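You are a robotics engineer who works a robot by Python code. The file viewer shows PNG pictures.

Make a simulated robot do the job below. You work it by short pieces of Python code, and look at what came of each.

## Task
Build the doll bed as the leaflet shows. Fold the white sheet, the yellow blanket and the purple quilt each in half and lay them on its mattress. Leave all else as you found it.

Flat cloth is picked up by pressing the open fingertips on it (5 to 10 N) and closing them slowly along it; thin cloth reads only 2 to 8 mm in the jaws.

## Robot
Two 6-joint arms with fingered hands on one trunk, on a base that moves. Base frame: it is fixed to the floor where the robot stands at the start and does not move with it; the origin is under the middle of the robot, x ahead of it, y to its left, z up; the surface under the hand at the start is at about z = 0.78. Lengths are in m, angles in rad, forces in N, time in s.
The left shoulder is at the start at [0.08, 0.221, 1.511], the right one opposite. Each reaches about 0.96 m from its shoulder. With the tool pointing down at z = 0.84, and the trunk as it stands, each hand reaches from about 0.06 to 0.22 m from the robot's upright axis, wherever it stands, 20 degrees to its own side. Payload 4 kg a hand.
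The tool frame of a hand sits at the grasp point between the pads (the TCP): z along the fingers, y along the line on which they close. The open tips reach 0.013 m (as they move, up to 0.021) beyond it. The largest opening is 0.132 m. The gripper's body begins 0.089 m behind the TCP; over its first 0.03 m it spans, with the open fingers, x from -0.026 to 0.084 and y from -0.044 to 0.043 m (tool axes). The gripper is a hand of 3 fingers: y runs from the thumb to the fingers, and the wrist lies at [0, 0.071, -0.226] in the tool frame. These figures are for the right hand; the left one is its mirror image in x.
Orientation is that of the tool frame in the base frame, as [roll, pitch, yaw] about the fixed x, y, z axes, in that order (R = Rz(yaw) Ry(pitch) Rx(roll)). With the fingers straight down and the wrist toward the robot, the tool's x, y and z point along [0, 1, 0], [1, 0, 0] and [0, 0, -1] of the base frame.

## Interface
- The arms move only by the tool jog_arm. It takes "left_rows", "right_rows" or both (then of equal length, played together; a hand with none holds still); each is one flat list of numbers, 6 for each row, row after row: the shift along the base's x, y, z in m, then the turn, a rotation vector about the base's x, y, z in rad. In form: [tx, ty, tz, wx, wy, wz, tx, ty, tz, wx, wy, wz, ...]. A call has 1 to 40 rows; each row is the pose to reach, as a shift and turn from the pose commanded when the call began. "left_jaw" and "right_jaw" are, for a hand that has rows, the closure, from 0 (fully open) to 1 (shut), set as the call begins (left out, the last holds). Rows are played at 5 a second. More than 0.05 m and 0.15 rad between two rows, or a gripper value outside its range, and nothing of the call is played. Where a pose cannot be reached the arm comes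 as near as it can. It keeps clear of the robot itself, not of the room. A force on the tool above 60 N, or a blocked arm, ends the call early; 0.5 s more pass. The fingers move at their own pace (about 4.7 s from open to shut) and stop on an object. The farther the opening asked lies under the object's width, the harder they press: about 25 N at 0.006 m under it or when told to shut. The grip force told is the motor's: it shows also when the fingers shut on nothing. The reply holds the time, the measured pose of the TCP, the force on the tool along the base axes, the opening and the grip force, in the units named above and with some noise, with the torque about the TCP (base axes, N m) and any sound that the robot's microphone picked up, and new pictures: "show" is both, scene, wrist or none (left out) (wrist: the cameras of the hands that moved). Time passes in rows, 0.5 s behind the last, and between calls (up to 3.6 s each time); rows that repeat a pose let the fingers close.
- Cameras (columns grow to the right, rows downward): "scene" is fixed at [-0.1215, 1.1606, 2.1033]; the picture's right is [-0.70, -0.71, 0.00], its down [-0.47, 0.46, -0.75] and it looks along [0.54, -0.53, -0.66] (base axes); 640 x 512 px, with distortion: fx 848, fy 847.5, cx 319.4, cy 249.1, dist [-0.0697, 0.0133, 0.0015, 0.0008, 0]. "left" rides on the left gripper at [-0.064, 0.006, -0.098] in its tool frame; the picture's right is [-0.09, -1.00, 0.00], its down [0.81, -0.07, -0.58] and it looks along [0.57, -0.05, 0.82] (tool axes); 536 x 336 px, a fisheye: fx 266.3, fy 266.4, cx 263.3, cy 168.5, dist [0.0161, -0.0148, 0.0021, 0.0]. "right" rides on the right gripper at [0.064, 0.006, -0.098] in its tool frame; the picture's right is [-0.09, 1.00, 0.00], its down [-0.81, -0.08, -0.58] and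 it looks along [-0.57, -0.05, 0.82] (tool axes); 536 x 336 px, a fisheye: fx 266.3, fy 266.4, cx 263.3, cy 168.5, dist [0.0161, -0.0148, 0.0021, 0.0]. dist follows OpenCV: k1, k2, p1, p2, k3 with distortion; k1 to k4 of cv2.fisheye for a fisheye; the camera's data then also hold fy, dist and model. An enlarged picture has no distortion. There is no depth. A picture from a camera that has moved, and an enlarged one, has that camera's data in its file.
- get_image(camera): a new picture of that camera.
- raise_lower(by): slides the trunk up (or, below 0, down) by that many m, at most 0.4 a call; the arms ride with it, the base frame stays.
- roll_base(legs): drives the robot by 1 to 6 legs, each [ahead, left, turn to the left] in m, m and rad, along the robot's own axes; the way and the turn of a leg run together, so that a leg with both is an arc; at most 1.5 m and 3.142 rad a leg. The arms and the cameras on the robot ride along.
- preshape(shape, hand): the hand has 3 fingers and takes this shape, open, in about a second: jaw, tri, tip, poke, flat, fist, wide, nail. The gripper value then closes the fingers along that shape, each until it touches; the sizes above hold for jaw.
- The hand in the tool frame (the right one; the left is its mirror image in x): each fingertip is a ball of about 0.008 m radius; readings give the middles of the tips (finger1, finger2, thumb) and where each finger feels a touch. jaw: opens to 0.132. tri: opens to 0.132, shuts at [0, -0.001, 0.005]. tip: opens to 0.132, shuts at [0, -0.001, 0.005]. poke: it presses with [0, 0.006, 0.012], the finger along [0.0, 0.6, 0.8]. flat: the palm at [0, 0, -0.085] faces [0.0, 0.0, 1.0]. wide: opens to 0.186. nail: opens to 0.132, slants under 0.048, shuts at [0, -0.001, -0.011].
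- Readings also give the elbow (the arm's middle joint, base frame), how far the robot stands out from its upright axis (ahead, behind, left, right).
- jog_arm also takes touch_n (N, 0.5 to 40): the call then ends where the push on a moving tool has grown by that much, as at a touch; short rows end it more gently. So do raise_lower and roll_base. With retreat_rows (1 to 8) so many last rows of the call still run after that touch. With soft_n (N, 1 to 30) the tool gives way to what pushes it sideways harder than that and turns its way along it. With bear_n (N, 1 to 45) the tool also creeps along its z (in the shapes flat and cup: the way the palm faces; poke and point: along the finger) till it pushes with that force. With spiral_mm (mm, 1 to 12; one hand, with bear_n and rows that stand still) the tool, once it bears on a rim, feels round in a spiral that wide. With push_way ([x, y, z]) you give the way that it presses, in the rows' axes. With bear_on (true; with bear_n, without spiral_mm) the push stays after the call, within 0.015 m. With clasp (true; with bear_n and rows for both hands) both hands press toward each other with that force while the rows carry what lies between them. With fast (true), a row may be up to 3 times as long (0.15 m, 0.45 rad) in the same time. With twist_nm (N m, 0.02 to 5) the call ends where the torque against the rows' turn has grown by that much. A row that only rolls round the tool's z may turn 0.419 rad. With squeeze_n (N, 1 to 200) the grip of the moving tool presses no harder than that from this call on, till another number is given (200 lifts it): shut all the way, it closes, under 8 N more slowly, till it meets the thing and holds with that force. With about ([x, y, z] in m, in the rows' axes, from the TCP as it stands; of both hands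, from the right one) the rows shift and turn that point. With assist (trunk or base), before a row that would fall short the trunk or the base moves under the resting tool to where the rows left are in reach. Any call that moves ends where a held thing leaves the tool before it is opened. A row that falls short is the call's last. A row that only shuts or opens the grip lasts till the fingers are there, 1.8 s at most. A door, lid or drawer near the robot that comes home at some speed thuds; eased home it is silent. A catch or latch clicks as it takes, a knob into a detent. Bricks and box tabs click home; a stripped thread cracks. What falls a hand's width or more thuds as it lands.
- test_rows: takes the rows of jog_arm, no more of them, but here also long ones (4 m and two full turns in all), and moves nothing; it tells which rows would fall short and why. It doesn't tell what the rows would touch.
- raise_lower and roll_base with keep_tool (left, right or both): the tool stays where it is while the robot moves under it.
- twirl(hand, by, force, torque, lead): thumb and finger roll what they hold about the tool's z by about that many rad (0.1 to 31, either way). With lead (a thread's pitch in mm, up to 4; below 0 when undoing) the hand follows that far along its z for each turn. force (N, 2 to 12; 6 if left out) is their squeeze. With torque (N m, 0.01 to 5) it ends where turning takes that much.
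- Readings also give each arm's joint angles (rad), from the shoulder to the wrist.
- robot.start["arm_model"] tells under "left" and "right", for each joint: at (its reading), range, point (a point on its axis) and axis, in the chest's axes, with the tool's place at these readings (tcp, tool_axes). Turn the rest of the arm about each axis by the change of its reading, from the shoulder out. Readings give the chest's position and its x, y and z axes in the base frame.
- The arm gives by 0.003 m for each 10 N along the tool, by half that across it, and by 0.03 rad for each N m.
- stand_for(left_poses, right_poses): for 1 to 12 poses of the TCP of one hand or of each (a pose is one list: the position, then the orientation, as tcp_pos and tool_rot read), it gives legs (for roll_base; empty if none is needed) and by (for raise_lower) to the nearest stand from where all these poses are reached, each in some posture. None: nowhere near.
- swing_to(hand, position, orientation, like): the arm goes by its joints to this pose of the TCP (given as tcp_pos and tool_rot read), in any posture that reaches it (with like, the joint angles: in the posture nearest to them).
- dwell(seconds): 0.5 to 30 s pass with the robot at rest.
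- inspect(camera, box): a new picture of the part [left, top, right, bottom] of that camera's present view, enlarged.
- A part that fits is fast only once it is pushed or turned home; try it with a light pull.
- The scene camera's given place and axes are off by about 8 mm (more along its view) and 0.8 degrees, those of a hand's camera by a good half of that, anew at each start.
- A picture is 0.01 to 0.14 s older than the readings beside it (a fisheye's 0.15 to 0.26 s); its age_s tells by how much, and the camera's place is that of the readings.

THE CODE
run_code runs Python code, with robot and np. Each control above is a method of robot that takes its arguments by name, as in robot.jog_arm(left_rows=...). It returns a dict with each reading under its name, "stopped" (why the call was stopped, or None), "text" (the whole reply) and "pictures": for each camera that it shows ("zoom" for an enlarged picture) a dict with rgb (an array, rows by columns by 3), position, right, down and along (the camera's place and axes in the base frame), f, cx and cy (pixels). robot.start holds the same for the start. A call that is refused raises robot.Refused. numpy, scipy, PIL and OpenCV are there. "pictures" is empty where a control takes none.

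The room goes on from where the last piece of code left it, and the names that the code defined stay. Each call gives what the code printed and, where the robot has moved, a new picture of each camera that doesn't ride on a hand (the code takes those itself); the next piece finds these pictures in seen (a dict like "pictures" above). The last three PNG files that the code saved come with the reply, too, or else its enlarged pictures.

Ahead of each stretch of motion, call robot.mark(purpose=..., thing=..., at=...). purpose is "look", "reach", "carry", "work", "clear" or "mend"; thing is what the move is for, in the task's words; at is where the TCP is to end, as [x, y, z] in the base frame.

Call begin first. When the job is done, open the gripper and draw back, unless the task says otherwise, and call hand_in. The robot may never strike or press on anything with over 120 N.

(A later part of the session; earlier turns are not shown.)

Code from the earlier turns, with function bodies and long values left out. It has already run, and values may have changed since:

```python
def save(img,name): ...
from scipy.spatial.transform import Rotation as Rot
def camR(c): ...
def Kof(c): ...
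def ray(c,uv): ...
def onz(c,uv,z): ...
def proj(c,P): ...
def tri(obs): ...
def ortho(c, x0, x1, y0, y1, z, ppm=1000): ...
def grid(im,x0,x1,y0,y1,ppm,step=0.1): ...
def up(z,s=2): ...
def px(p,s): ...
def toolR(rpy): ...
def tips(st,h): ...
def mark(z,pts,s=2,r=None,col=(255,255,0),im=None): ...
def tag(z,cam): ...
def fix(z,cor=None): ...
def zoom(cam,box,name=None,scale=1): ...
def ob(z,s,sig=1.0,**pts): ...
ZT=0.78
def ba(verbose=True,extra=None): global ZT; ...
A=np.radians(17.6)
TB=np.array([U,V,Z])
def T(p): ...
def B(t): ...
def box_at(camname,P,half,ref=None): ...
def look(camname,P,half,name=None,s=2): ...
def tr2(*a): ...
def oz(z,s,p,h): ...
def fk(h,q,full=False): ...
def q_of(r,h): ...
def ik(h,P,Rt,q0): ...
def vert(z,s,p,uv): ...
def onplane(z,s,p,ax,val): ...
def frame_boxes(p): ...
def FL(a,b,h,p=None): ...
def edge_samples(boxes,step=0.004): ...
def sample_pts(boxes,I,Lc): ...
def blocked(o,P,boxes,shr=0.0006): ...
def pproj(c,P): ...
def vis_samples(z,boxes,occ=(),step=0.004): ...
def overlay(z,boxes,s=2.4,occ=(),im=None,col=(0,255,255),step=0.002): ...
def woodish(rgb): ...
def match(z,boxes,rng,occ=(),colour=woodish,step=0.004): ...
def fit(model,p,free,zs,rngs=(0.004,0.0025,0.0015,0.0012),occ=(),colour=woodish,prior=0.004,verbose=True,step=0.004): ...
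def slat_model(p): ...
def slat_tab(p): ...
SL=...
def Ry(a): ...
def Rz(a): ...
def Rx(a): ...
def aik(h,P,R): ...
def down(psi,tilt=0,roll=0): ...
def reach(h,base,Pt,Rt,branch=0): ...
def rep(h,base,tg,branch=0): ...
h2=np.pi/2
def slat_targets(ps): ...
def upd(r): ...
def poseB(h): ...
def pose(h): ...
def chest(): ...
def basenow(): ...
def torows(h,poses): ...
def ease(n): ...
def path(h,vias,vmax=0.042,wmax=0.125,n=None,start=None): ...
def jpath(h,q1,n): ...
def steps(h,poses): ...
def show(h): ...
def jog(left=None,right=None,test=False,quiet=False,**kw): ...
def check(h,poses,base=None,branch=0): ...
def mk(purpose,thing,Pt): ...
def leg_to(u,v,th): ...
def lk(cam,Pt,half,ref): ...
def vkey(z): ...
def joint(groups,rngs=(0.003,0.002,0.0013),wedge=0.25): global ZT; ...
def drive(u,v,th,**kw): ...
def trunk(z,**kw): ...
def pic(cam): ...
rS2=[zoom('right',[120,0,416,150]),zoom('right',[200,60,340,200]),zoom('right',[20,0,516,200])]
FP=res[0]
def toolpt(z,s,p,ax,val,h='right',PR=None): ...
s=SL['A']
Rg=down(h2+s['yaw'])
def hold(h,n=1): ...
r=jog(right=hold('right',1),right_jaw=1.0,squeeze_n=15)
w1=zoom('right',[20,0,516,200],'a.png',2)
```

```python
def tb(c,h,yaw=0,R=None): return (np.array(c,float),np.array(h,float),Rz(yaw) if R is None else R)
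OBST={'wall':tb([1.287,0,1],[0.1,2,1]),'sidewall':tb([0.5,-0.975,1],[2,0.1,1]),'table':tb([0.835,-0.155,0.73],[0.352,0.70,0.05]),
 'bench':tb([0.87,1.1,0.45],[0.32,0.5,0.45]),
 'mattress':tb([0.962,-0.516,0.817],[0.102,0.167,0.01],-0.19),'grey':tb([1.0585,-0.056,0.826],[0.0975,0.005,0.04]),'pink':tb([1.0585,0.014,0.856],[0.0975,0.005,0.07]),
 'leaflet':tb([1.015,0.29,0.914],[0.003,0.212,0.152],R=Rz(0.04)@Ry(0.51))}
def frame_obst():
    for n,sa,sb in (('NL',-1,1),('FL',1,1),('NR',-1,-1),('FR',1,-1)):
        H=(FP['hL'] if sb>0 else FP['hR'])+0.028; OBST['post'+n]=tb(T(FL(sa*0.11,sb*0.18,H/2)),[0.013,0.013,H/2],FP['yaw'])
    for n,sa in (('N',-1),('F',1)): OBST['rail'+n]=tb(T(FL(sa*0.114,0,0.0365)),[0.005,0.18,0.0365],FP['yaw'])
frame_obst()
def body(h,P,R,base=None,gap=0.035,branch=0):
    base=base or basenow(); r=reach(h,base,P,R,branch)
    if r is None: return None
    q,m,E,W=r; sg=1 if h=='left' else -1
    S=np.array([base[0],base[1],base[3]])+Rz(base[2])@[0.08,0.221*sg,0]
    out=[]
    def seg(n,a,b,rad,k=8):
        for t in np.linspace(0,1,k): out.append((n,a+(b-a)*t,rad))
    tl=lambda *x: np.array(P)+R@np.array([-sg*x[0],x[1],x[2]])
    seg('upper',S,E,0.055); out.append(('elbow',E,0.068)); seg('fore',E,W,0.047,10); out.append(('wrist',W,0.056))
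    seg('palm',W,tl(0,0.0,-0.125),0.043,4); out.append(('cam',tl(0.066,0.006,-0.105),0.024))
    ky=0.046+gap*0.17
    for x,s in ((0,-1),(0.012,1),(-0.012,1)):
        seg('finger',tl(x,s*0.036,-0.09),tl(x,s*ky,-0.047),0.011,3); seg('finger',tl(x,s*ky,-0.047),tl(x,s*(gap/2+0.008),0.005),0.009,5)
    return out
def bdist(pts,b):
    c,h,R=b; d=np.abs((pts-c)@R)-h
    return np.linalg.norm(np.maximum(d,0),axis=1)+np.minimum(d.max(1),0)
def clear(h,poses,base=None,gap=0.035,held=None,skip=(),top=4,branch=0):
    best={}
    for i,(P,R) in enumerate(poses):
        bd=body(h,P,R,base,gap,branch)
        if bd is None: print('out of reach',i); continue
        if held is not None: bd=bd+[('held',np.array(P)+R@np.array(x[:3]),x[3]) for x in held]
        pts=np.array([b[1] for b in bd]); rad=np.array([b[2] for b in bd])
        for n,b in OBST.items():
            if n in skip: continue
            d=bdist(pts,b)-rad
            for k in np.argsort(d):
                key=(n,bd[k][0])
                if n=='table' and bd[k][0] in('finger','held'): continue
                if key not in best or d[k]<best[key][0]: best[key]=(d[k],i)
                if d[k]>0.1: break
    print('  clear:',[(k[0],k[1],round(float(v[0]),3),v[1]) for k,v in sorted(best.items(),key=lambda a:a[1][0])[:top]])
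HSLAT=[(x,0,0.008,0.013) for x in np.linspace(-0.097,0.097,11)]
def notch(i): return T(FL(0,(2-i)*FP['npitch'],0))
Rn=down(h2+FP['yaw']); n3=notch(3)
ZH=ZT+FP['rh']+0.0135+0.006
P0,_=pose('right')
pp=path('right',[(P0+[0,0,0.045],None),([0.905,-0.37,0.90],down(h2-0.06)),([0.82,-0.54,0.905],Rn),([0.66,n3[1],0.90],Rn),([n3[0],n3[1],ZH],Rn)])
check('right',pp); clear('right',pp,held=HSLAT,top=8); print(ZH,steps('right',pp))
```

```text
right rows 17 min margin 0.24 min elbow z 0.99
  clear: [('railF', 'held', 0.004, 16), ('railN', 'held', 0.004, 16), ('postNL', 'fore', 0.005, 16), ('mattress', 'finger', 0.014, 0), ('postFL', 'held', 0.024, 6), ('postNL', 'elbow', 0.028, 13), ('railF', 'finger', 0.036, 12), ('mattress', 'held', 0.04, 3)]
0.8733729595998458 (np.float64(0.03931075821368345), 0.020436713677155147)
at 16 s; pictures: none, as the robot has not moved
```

```python
b0=basenow()
ZP=ZT+FP['lh']+0.0135
for zc in (1.33,1.36,1.39,1.42,1.45,1.5):
    b=(b0[0],b0[1],b0[2],zc); print(zc)
    for i in (0,1,2,3):
        n=notch(i); clear('right',[([n[0],n[1],ZP],Rn)],base=b,skip=('railN','railF'),top=2)
    for k in 'ABC':
        r=reach('right',b,[SL[k]['u'],SL[k]['v'],0.794],down(h2+SL[k]['yaw'])); print('   ',k,None if r is None else round(r[1],2),end='')
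    print()
```

```text
1.33
  clear: [('postNL', 'cam', 0.021, 0), ('postNL', 'fore', 0.054, 0)]
  clear: [('postNL', 'fore', 0.023, 0), ('postNL', 'cam', 0.078, 0)]
  clear: [('postNL', 'fore', 0.003, 0), ('postNL', 'elbow', 0.099, 0)]
  clear: [('postNL', 'fore', -0.007, 0), ('postNL', 'elbow', 0.048, 0)]
    A 0.36    B 0.47    C 0.13
1.36
  clear: [('postNL', 'cam', 0.021, 0), ('postFL', 'palm', 0.058, 0)]
  clear: [('postNL', 'fore', 0.031, 0), ('postNL', 'cam', 0.078, 0)]
  clear: [('postNL', 'fore', 0.016, 0), ('postNL', 'elbow', 0.107, 0)]
  clear: [('postNL', 'fore', 0.012, 0), ('postNL', 'elbow', 0.059, 0)]
    A 0.43    B 0.54    C None
1.39
  clear: [('postNL', 'cam', 0.021, 0), ('postFL', 'palm', 0.058, 0)]
  clear: [('postNL', 'fore', 0.04, 0), ('postNL', 'cam', 0.078, 0)]
  clear: [('postNL', 'fore', 0.028, 0), ('postFL', 'wrist', 0.108, 0)]
  clear: [('postNL', 'fore', 0.031, 0), ('postNL', 'elbow', 0.073, 0)]
    A 0.5    B 0.61    C None
1.42
  clear: [('postNL', 'cam', 0.021, 0), ('postFL', 'palm', 0.058, 0)]
  clear: [('postNL', 'fore', 0.048, 0), ('postNL', 'cam', 0.078, 0)]
  clear: [('postNL', 'fore', 0.041, 0), ('postFL', 'wrist', 0.108, 0)]
  clear: [('postNL', 'fore', 0.048, 0), ('postNL', 'elbow', 0.09, 0)]
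    A 0.51    B 0.5    C None
1.45
  clear: [('postNL', 'cam', 0.021, 0), ('postFL', 'palm', 0.058, 0)]
  clear: [('postNL', 'fore', 0.057, 0), ('postNL', 'cam', 0.078, 0)]
  clear: [('postNL', 'fore', 0.054, 0), ('postFL', 'wrist', 0.108, 0)]
  clear: [('postNL', 'fore', 0.065, 0), ('postNR', 'cam', 0.09, 0)]
    A 0.33    B 0.31    C None
1.5
  clear: [('postNL', 'cam', 0.021, 0), ('postFL', 'palm', 0.058, 0)]
  clear: [('postNL', 'fore', 0.07, 0), ('postNL', 'cam', 0.078, 0)]
  clear: [('postNL', 'fore', 0.074, 0), ('postFL', 'wrist', 0.108, 0)]
  clear: [('postNR', 'cam', 0.09, 0), ('postNL', 'fore', 0.092, 0)]
    A None    B None    C None
at 16 s; pictures: none, as the robot has not moved
```

```python
mk('carry','slat',[n3[0],n3[1],ZP])
trunk(1.41); show('right')
pp=path('right',[([0.915,-0.36,0.90],down(h2-0.06)),([0.83,-0.54,0.905],Rn),([0.66,n3[1],0.897],Rn),([n3[0],n3[1],ZH],Rn)])
check('right',pp); clear('right',pp,held=HSLAT,top=6)
r=jog(right=pp)
def wide(cam='right'): return zoom(cam,[20,0,516,200])
def slatviews():
    return [zoom('right',[20,0,516,200]),zoom('right',[130,0,406,60]),zoom('right',[190,130,340,270])]
vs=slatviews()
save(up(vs[0],2),'a.png');save(up(vs[1],2),'b.png');save(up(vs[2],2),'c.png')
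print([(v['f'],v['cx'],v['cy']) for v in vs])
```

```text
stopped None base [0.3246 0.0953 0.0016 1.4104]
right t=17.7 P [ 0.9426 -0.2754  0.873 ] psi 1.4502 roll/tilt [0.0016 0.    ] F [0.  0.4 0. ] M [-0.06  0.02  0.01] gap 0.021 grip 15.5
right rows 15 min margin 0.37 min elbow z 1.07
  clear: [('railF', 'held', 0.004, 14), ('railN', 'held', 0.004, 14), ('postFL', 'held', 0.03, 4), ('railF', 'finger', 0.035, 10), ('mattress', 'finger', 0.045, 0), ('mattress', 'held', 0.045, 1)]
right_touch: [[0.0115, 0.011, 0.0054], [-0.0116, 0.0113, 0.005], [0.0006, -0.012, 0.0035]] | right joints allow a turn about the tool's z of: [1.745, -0.175]
right t=21.8 P [ 0.6337 -0.6358  0.8744] psi 1.5772 roll/tilt [0.0016 0.    ] F [1.2 0.6 0.7] M [-0.05  0.2  -0.04] gap 0.021 grip 15.2
[(141.1, 233.3, 302.3), (399.3, 256.3, 518.7), (882.6, 261.3, 152.3)]
at 22 s; pictures: scene, a.png, b.png, c.png
```

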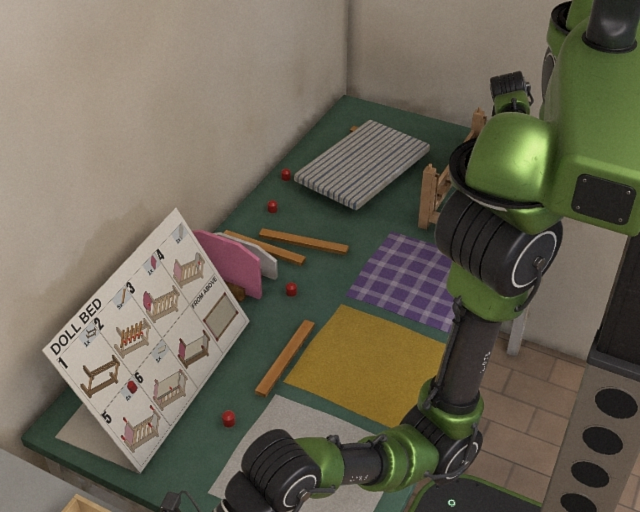

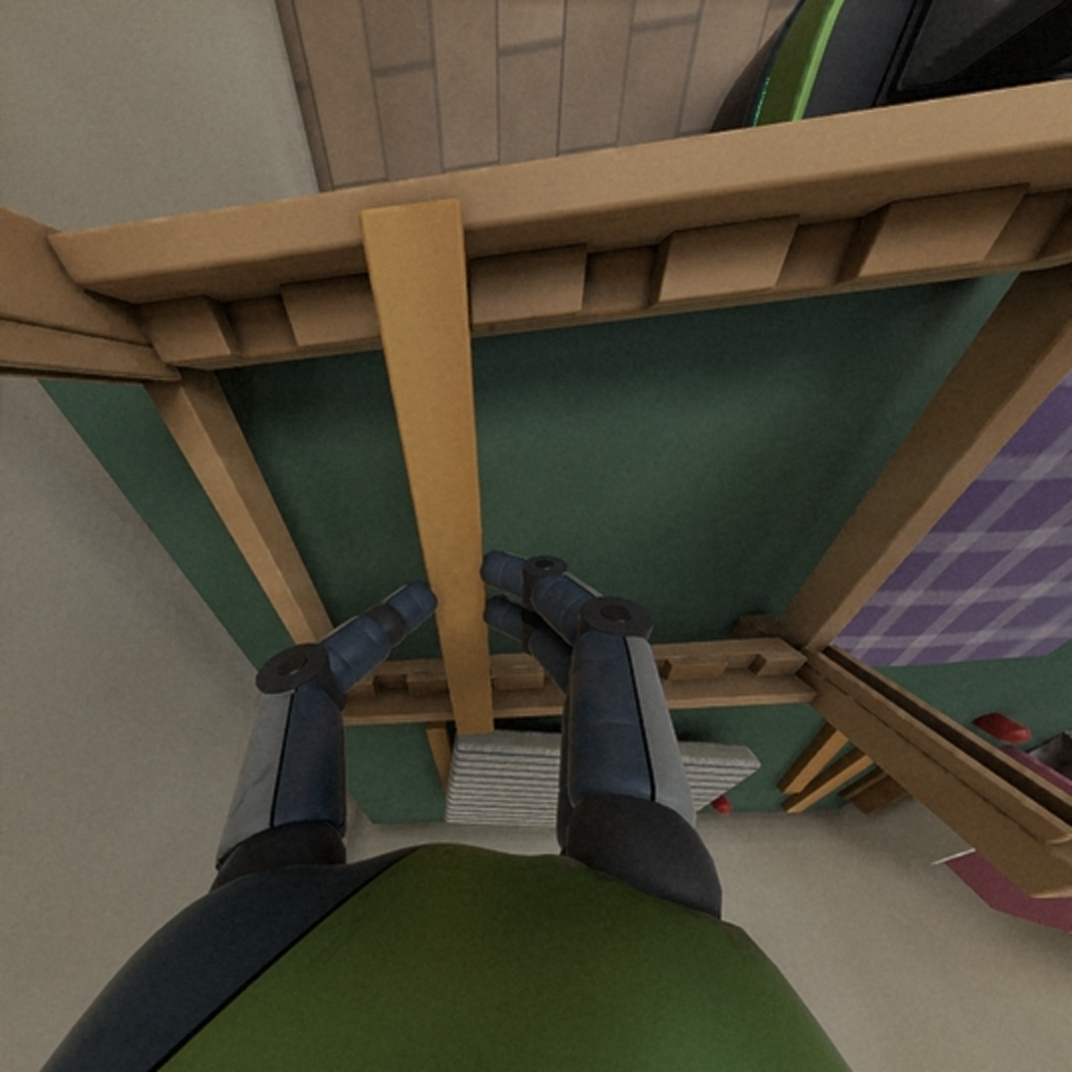

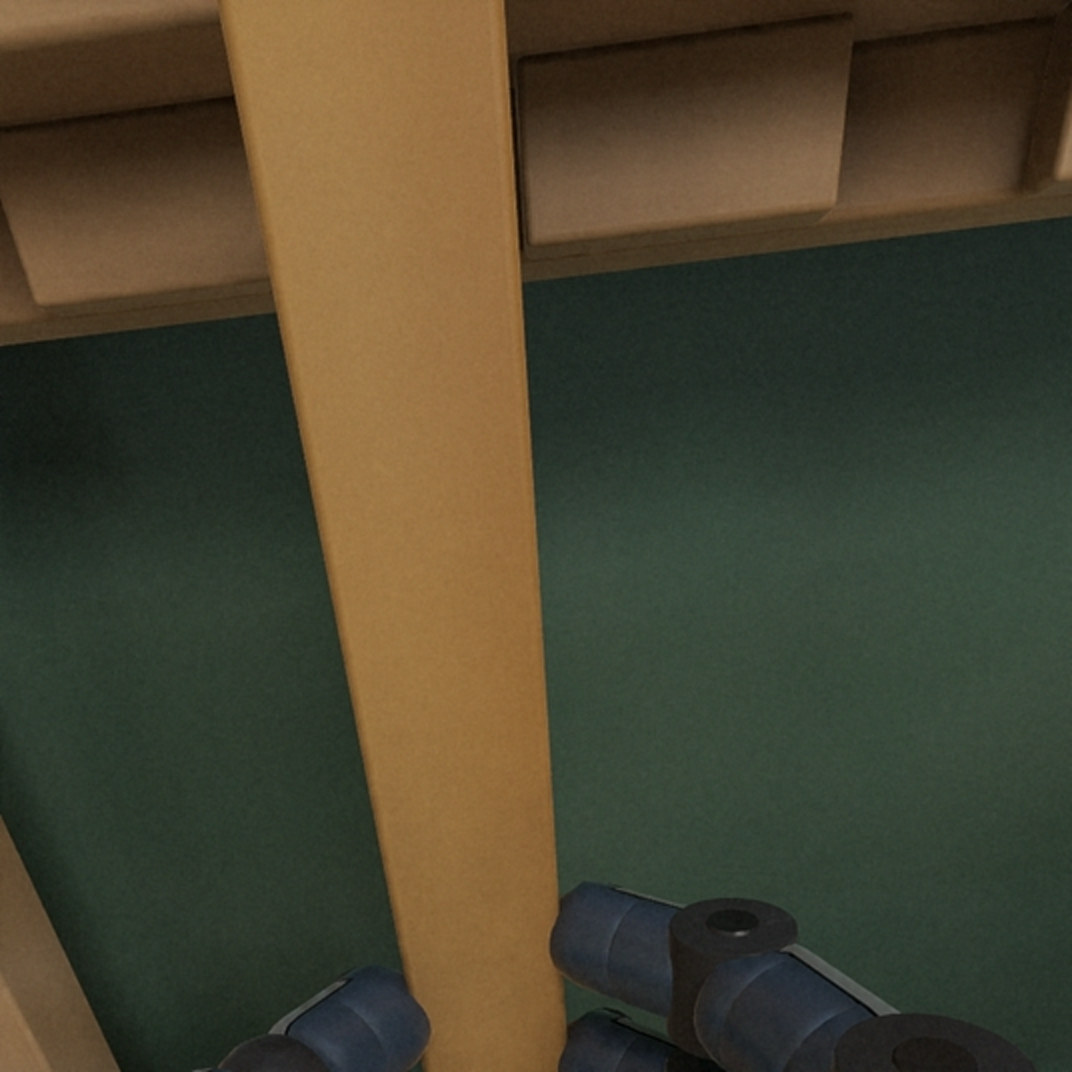

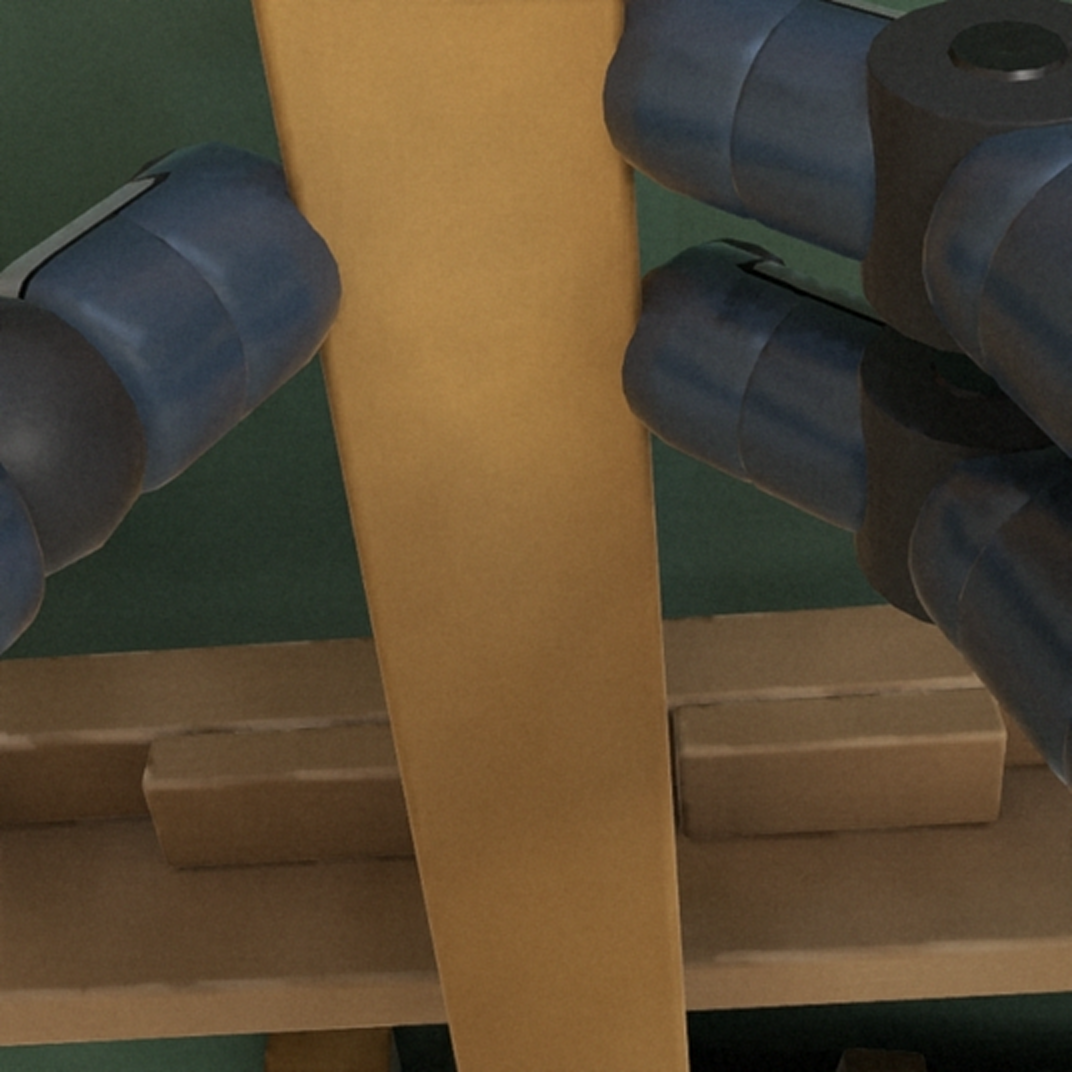

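```python
SD=dict(L=0.2168,W=0.0246,H=0.0105)
pA=fit(slat_tab,dict(SL['A']),['u','v','yaw','L','W'],[w1],step=0.002); 
def slatviews():
    return [zoom('right',[20,0,516,200]),zoom('right',[70,0,466,60]),zoom('right',[170,130,360,290])]
def frame6(p):
    bx=frame_boxes(p); Rr=TB.T@Rot.from_rotvec([p.get('rx',0),p.get('ry',0),0]).as_matrix()@TB; o=B([p['u'],p['v'],p['z']+0.05])
    return [(o+Rr@(c-o),h,Rr@R) for c,h,R in bx]
PLACED=[]
def placed_boxes(p): return [(FL(0,(2-i)*p['npitch'],p['lh']+SD['H']/2,p),np.array([SD['L'],SD['W'],SD['H']])/2,Rz(A+p['yaw'])) for i in PLACED]
def measure_slat(vs,off=0.0,free=('u','v','yaw','ry')):
    P,R=pose('right'); psi=np.arctan2(R[1,1],R[0,1])
    c=P+R@[off,0,0.0131-SD['H']/2]
    ps=dict(u=c[0],v=c[1],z=c[2],yaw=psi-h2,rx=0,ry=0,**SD)
    ps=fit(slat_model,ps,list(free),vs,step=0.002,rngs=(0.003,0.0015,0.001))
    pf=fit(frame_boxes,FP,['u','v','z','yaw'],vs,occ=slat_model(ps)+placed_boxes(FP),rngs=(0.0025,0.0012,0.001))
    return ps,pf
vs=slatviews(); ps,pf=measure_slat(vs)
def showfit(vs,ps,pf,model=slat_model):
    for z,n in zip(vs,'abc'):
        im=overlay(z,frame_boxes(pf),2,occ=model(ps)+placed_boxes(pf)); save(overlay(z,model(ps),2,im=im,col=(255,0,255)),n+'.png')
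showfit(vs,ps,pf); show('right'); print(T(FL(0,-FP['npitch'],0,pf)))
```

```text
n [342] med 0.16 {'u': 0.9428, 'v': -0.2749, 'yaw': -0.124, 'L': 0.2168, 'W': 0.0249}
n [344, 305, 190] med 0.49 {'u': 0.6338, 'v': -0.6353, 'yaw': 0.0069, 'ry': -0.0077}
n [951, 536, 118] med 0.44 {'u': 0.634, 'v': -0.5704, 'z': 0.781, 'yaw': 0.0068}
right t=21.8 P [ 0.6337 -0.6358  0.8744] psi 1.5772 roll/tilt [0.0016 0.    ] F [1.2 0.6 0.7] M [-0.05  0.2  -0.04] gap 0.021 grip 15.2
[ 0.6344 -0.6344  0.781 ]
at 22 s; pictures: a.png, b.png, c.png
```

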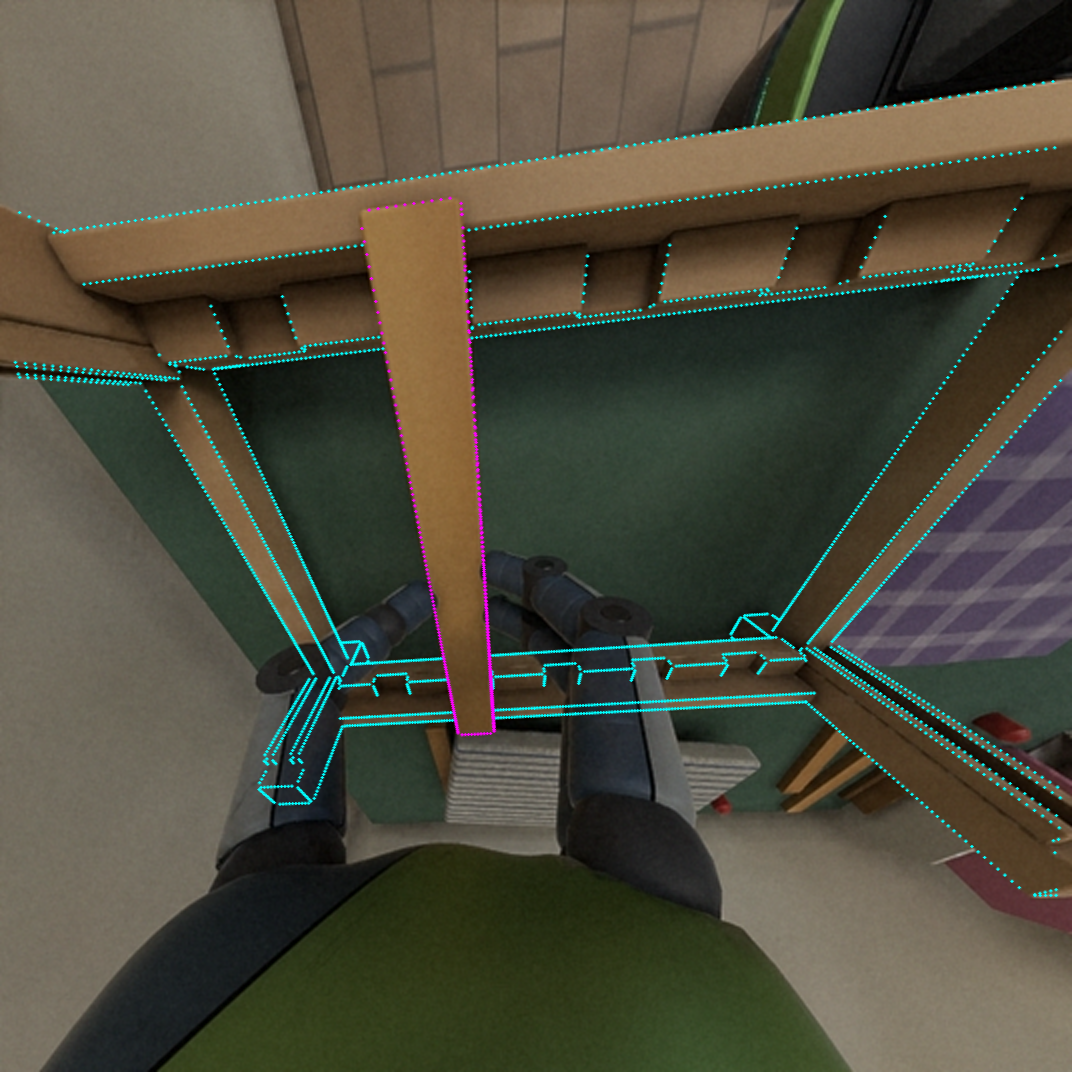

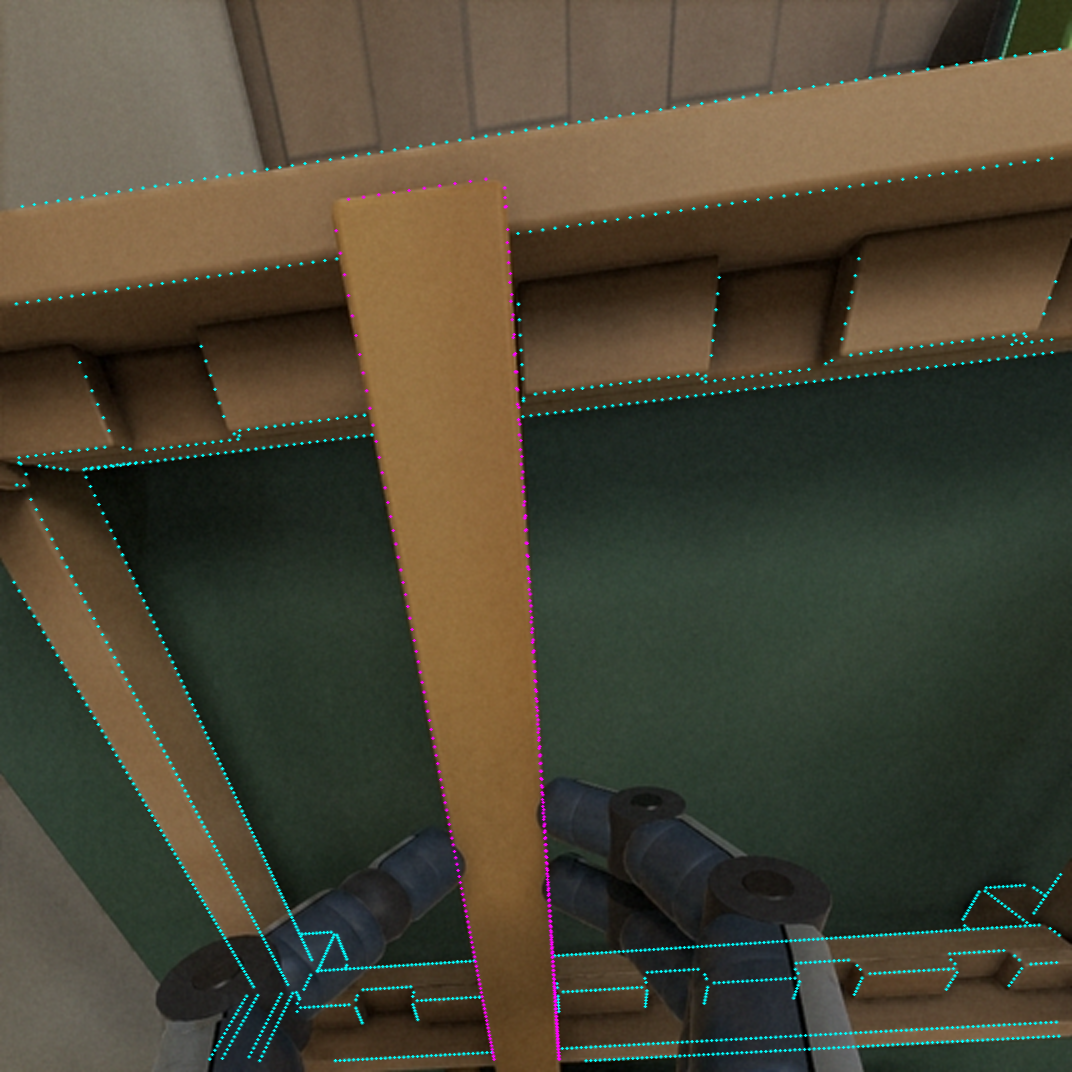

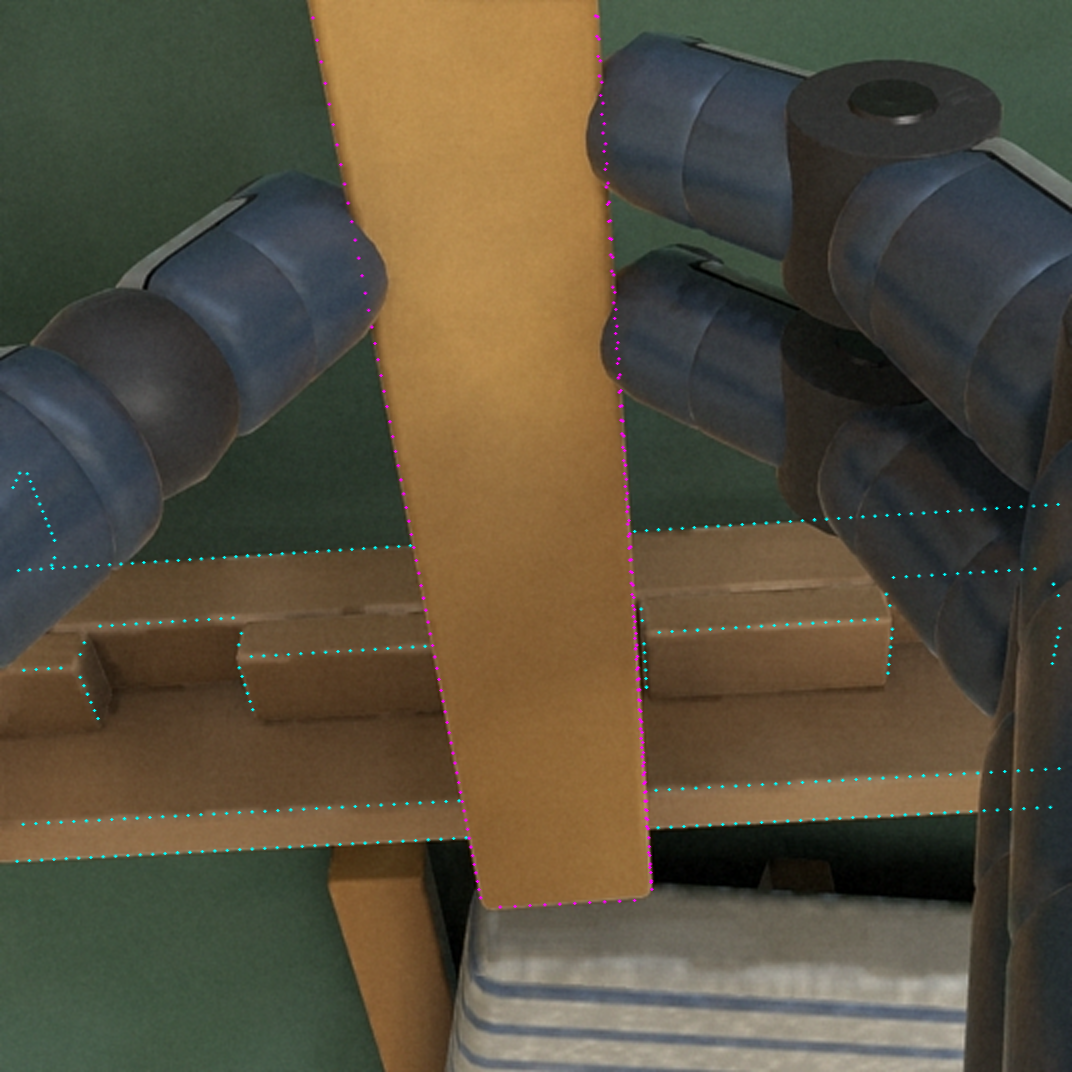

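```python
def seat_slat(i,ps,pf,du=0):
    P,R=pose('right'); n=T(FL(0,(2-i)*FP['npitch'],0,pf))
    dR=Rz(pf['yaw']-ps['yaw']); c=np.array([ps['u'],ps['v'],P[2]])
    Pn=np.array([n[0]+du,n[1],P[2]])+dR@(P-c); Rn_=dR@R
    zend=pf['z']+FP['lh']+0.0131
    print('corr',(Pn-P)[:2],pf['yaw']-ps['yaw'],'expect z',zend)
    zs=np.linspace(P[2]-0.002,zend-0.003,8)
    return jog(right=[(np.r_[Pn[:2],z],Rn_) for z in zs],touch_n=3.5)
r=seat_slat(3,ps,pf)
vs=slatviews(); ps,pf=measure_slat(vs); showfit(vs,ps,pf)
```

```text
corr [0.0007 0.0009] -8.653958329788835e-05 expect z 0.8422873730694559
STOPPED: stopped in row 8 (right hand): the force on the tool changed by as much as was asked; the commanded pose now lies on the row's line, as far along as the tool got
right_touch: [[0.0116, 0.0119, 0.0049], [-0.0124, 0.0123, 0.0044], [0.0005, -0.0117, 0.0044]] | right joints allow a turn about the tool's z of: [1.92, -0.175]
right t=23.9 P [ 0.6345 -0.6338  0.8511] psi 1.5772 roll/tilt [-0.0004 -0.    ] F [-0.2 -0.2  0.7] M [ 0.02 -0.05  0.02] gap 0.0213 grip 14.9
n [344, 302, 190] med 0.38 {'u': 0.6345, 'v': -0.6338, 'yaw': 0.0077, 'ry': -0.0068}
n [846, 351, 132] med 0.41 {'u': 0.6339, 'v': -0.571, 'z': 0.7809, 'yaw': 0.0071}
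at 24 s; pictures: scene, a.png, b.png, c.png
```

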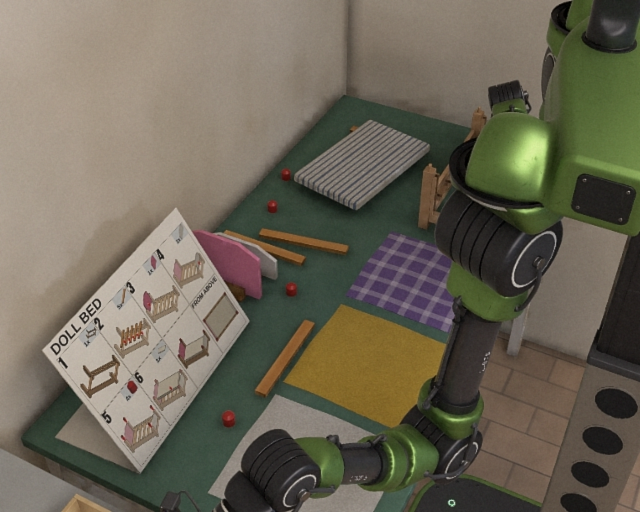

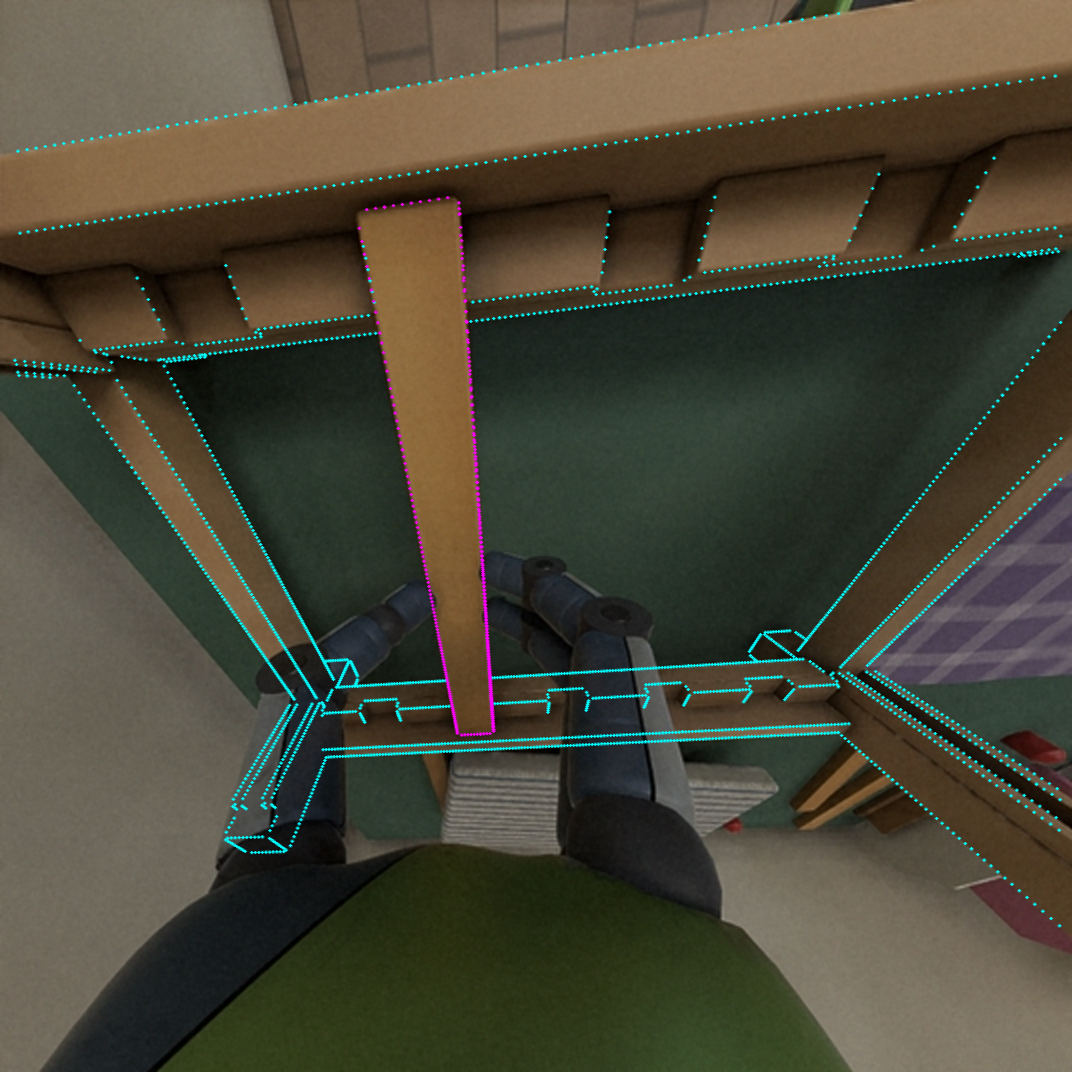

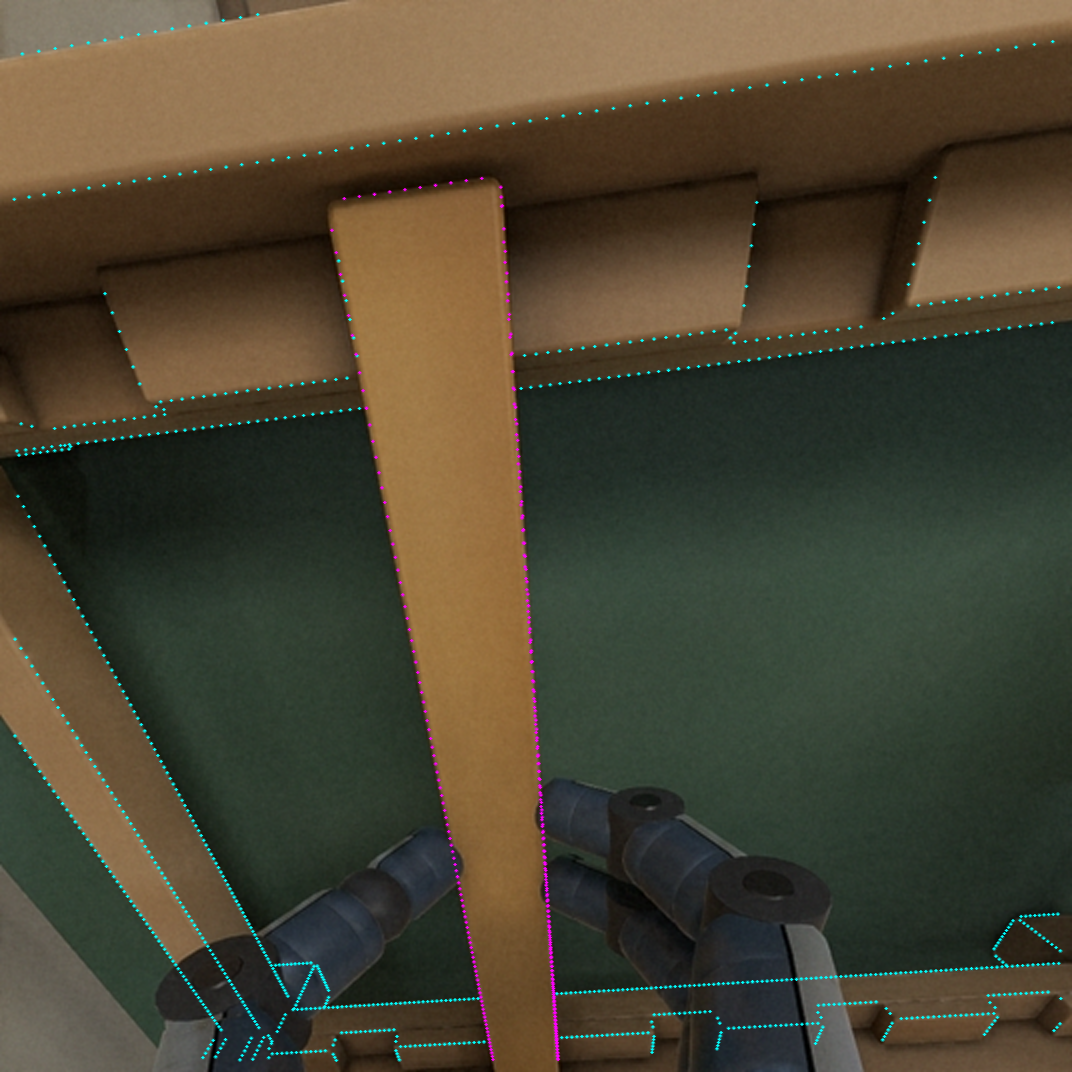

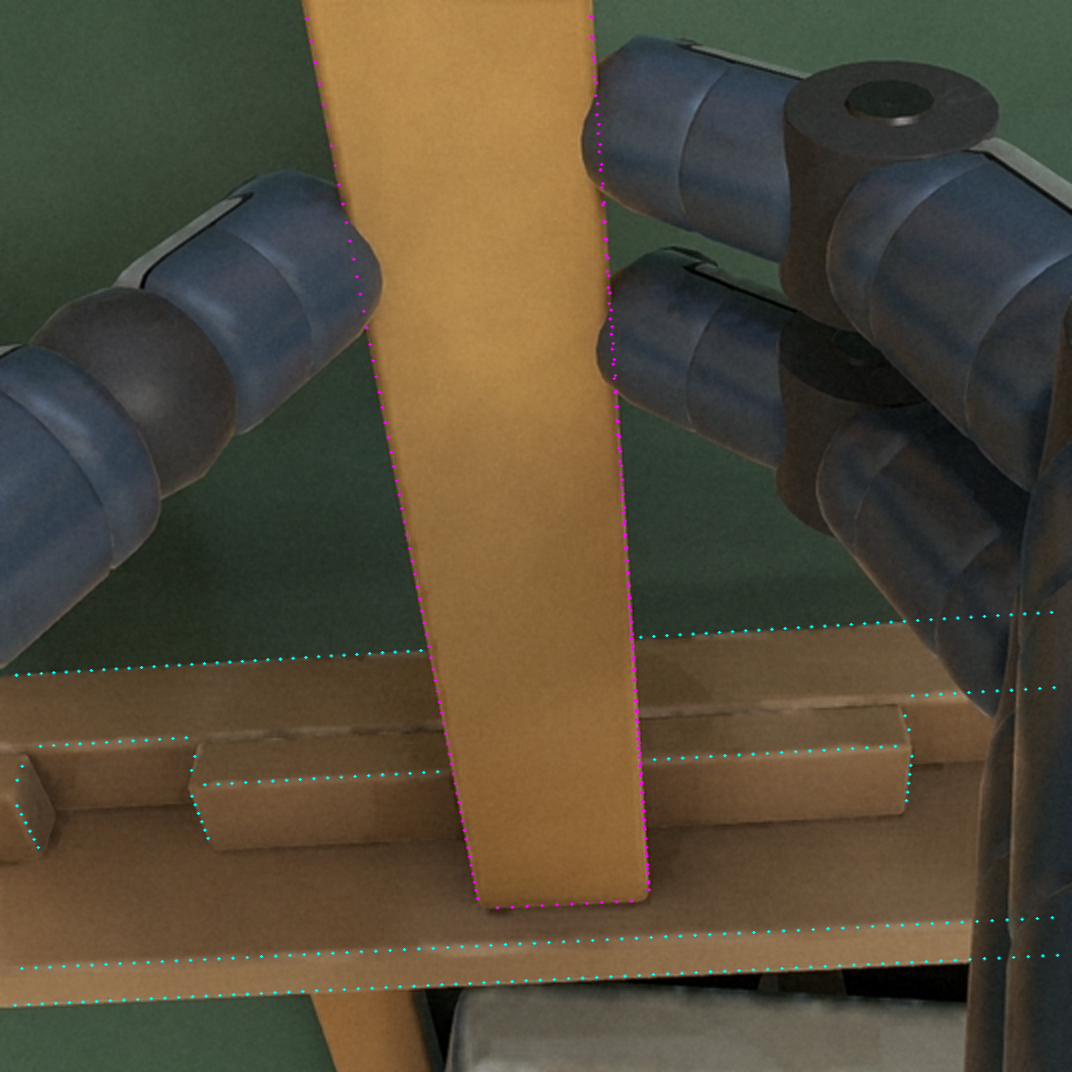

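```python
for z in vs: print(z['position'],z['along'])
P,R=pose('right'); n=T(FL(0,-FP['npitch'],0,pf)); d=np.r_[n[0]-ps['u'],n[1]-ps['v'],0]; print(d)
Rn_=Rz(pf['yaw']-ps['yaw'])@R
r=jog(right=[(P+d*0.7+[0,0,0.0008],Rn_),(P+d+[0,0,0.0005],Rn_)]+[(P+d+[0,0,-z],Rn_) for z in (0.002,0.005,0.008,0.011)],touch_n=3.5)
vs=slatviews(); ps,pf=measure_slat(vs); save(up(vs[1],2),'a.png'); save(up(vs[2],2),'b.png')
```

```text
[ 0.7334 -0.4265  0.9494] [ 0.562   0.1248 -0.8177]
[ 0.7334 -0.4265  0.9494] [ 0.562   0.1248 -0.8177]
[ 0.7334 -0.4265  0.9494] [ 0.562   0.1248 -0.8177]
[-0.0001 -0.0012  0.    ]
STOPPED: stopped in row 6 (right hand): the force on the tool changed by as much as was asked; the commanded pose now lies on the row's line, as far along as the tool got
right_touch: [[0.0123, 0.0118, 0.0055], [-0.0106, 0.0122, 0.0052], [0.0001, -0.0121, 0.0032]] | right joints allow a turn about the tool's z of: [5.76, -0.175]
right t=25.9 P [ 0.6343 -0.6351  0.8431] psi 1.5772 roll/tilt [0.0016 0.    ] F [0.1 0.2 1.3] M [-0.01  0.    0.02] gap 0.0213 grip 15.1
n [344, 301, 190] med 0.45 {'u': 0.635, 'v': -0.635, 'yaw': 0.0068, 'ry': -0.0033}
n [798, 307, 136] med 0.38 {'u': 0.6337, 'v': -0.5709, 'z': 0.7809, 'yaw': 0.0071}
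at 26 s; pictures: scene, a.png, b.png
```

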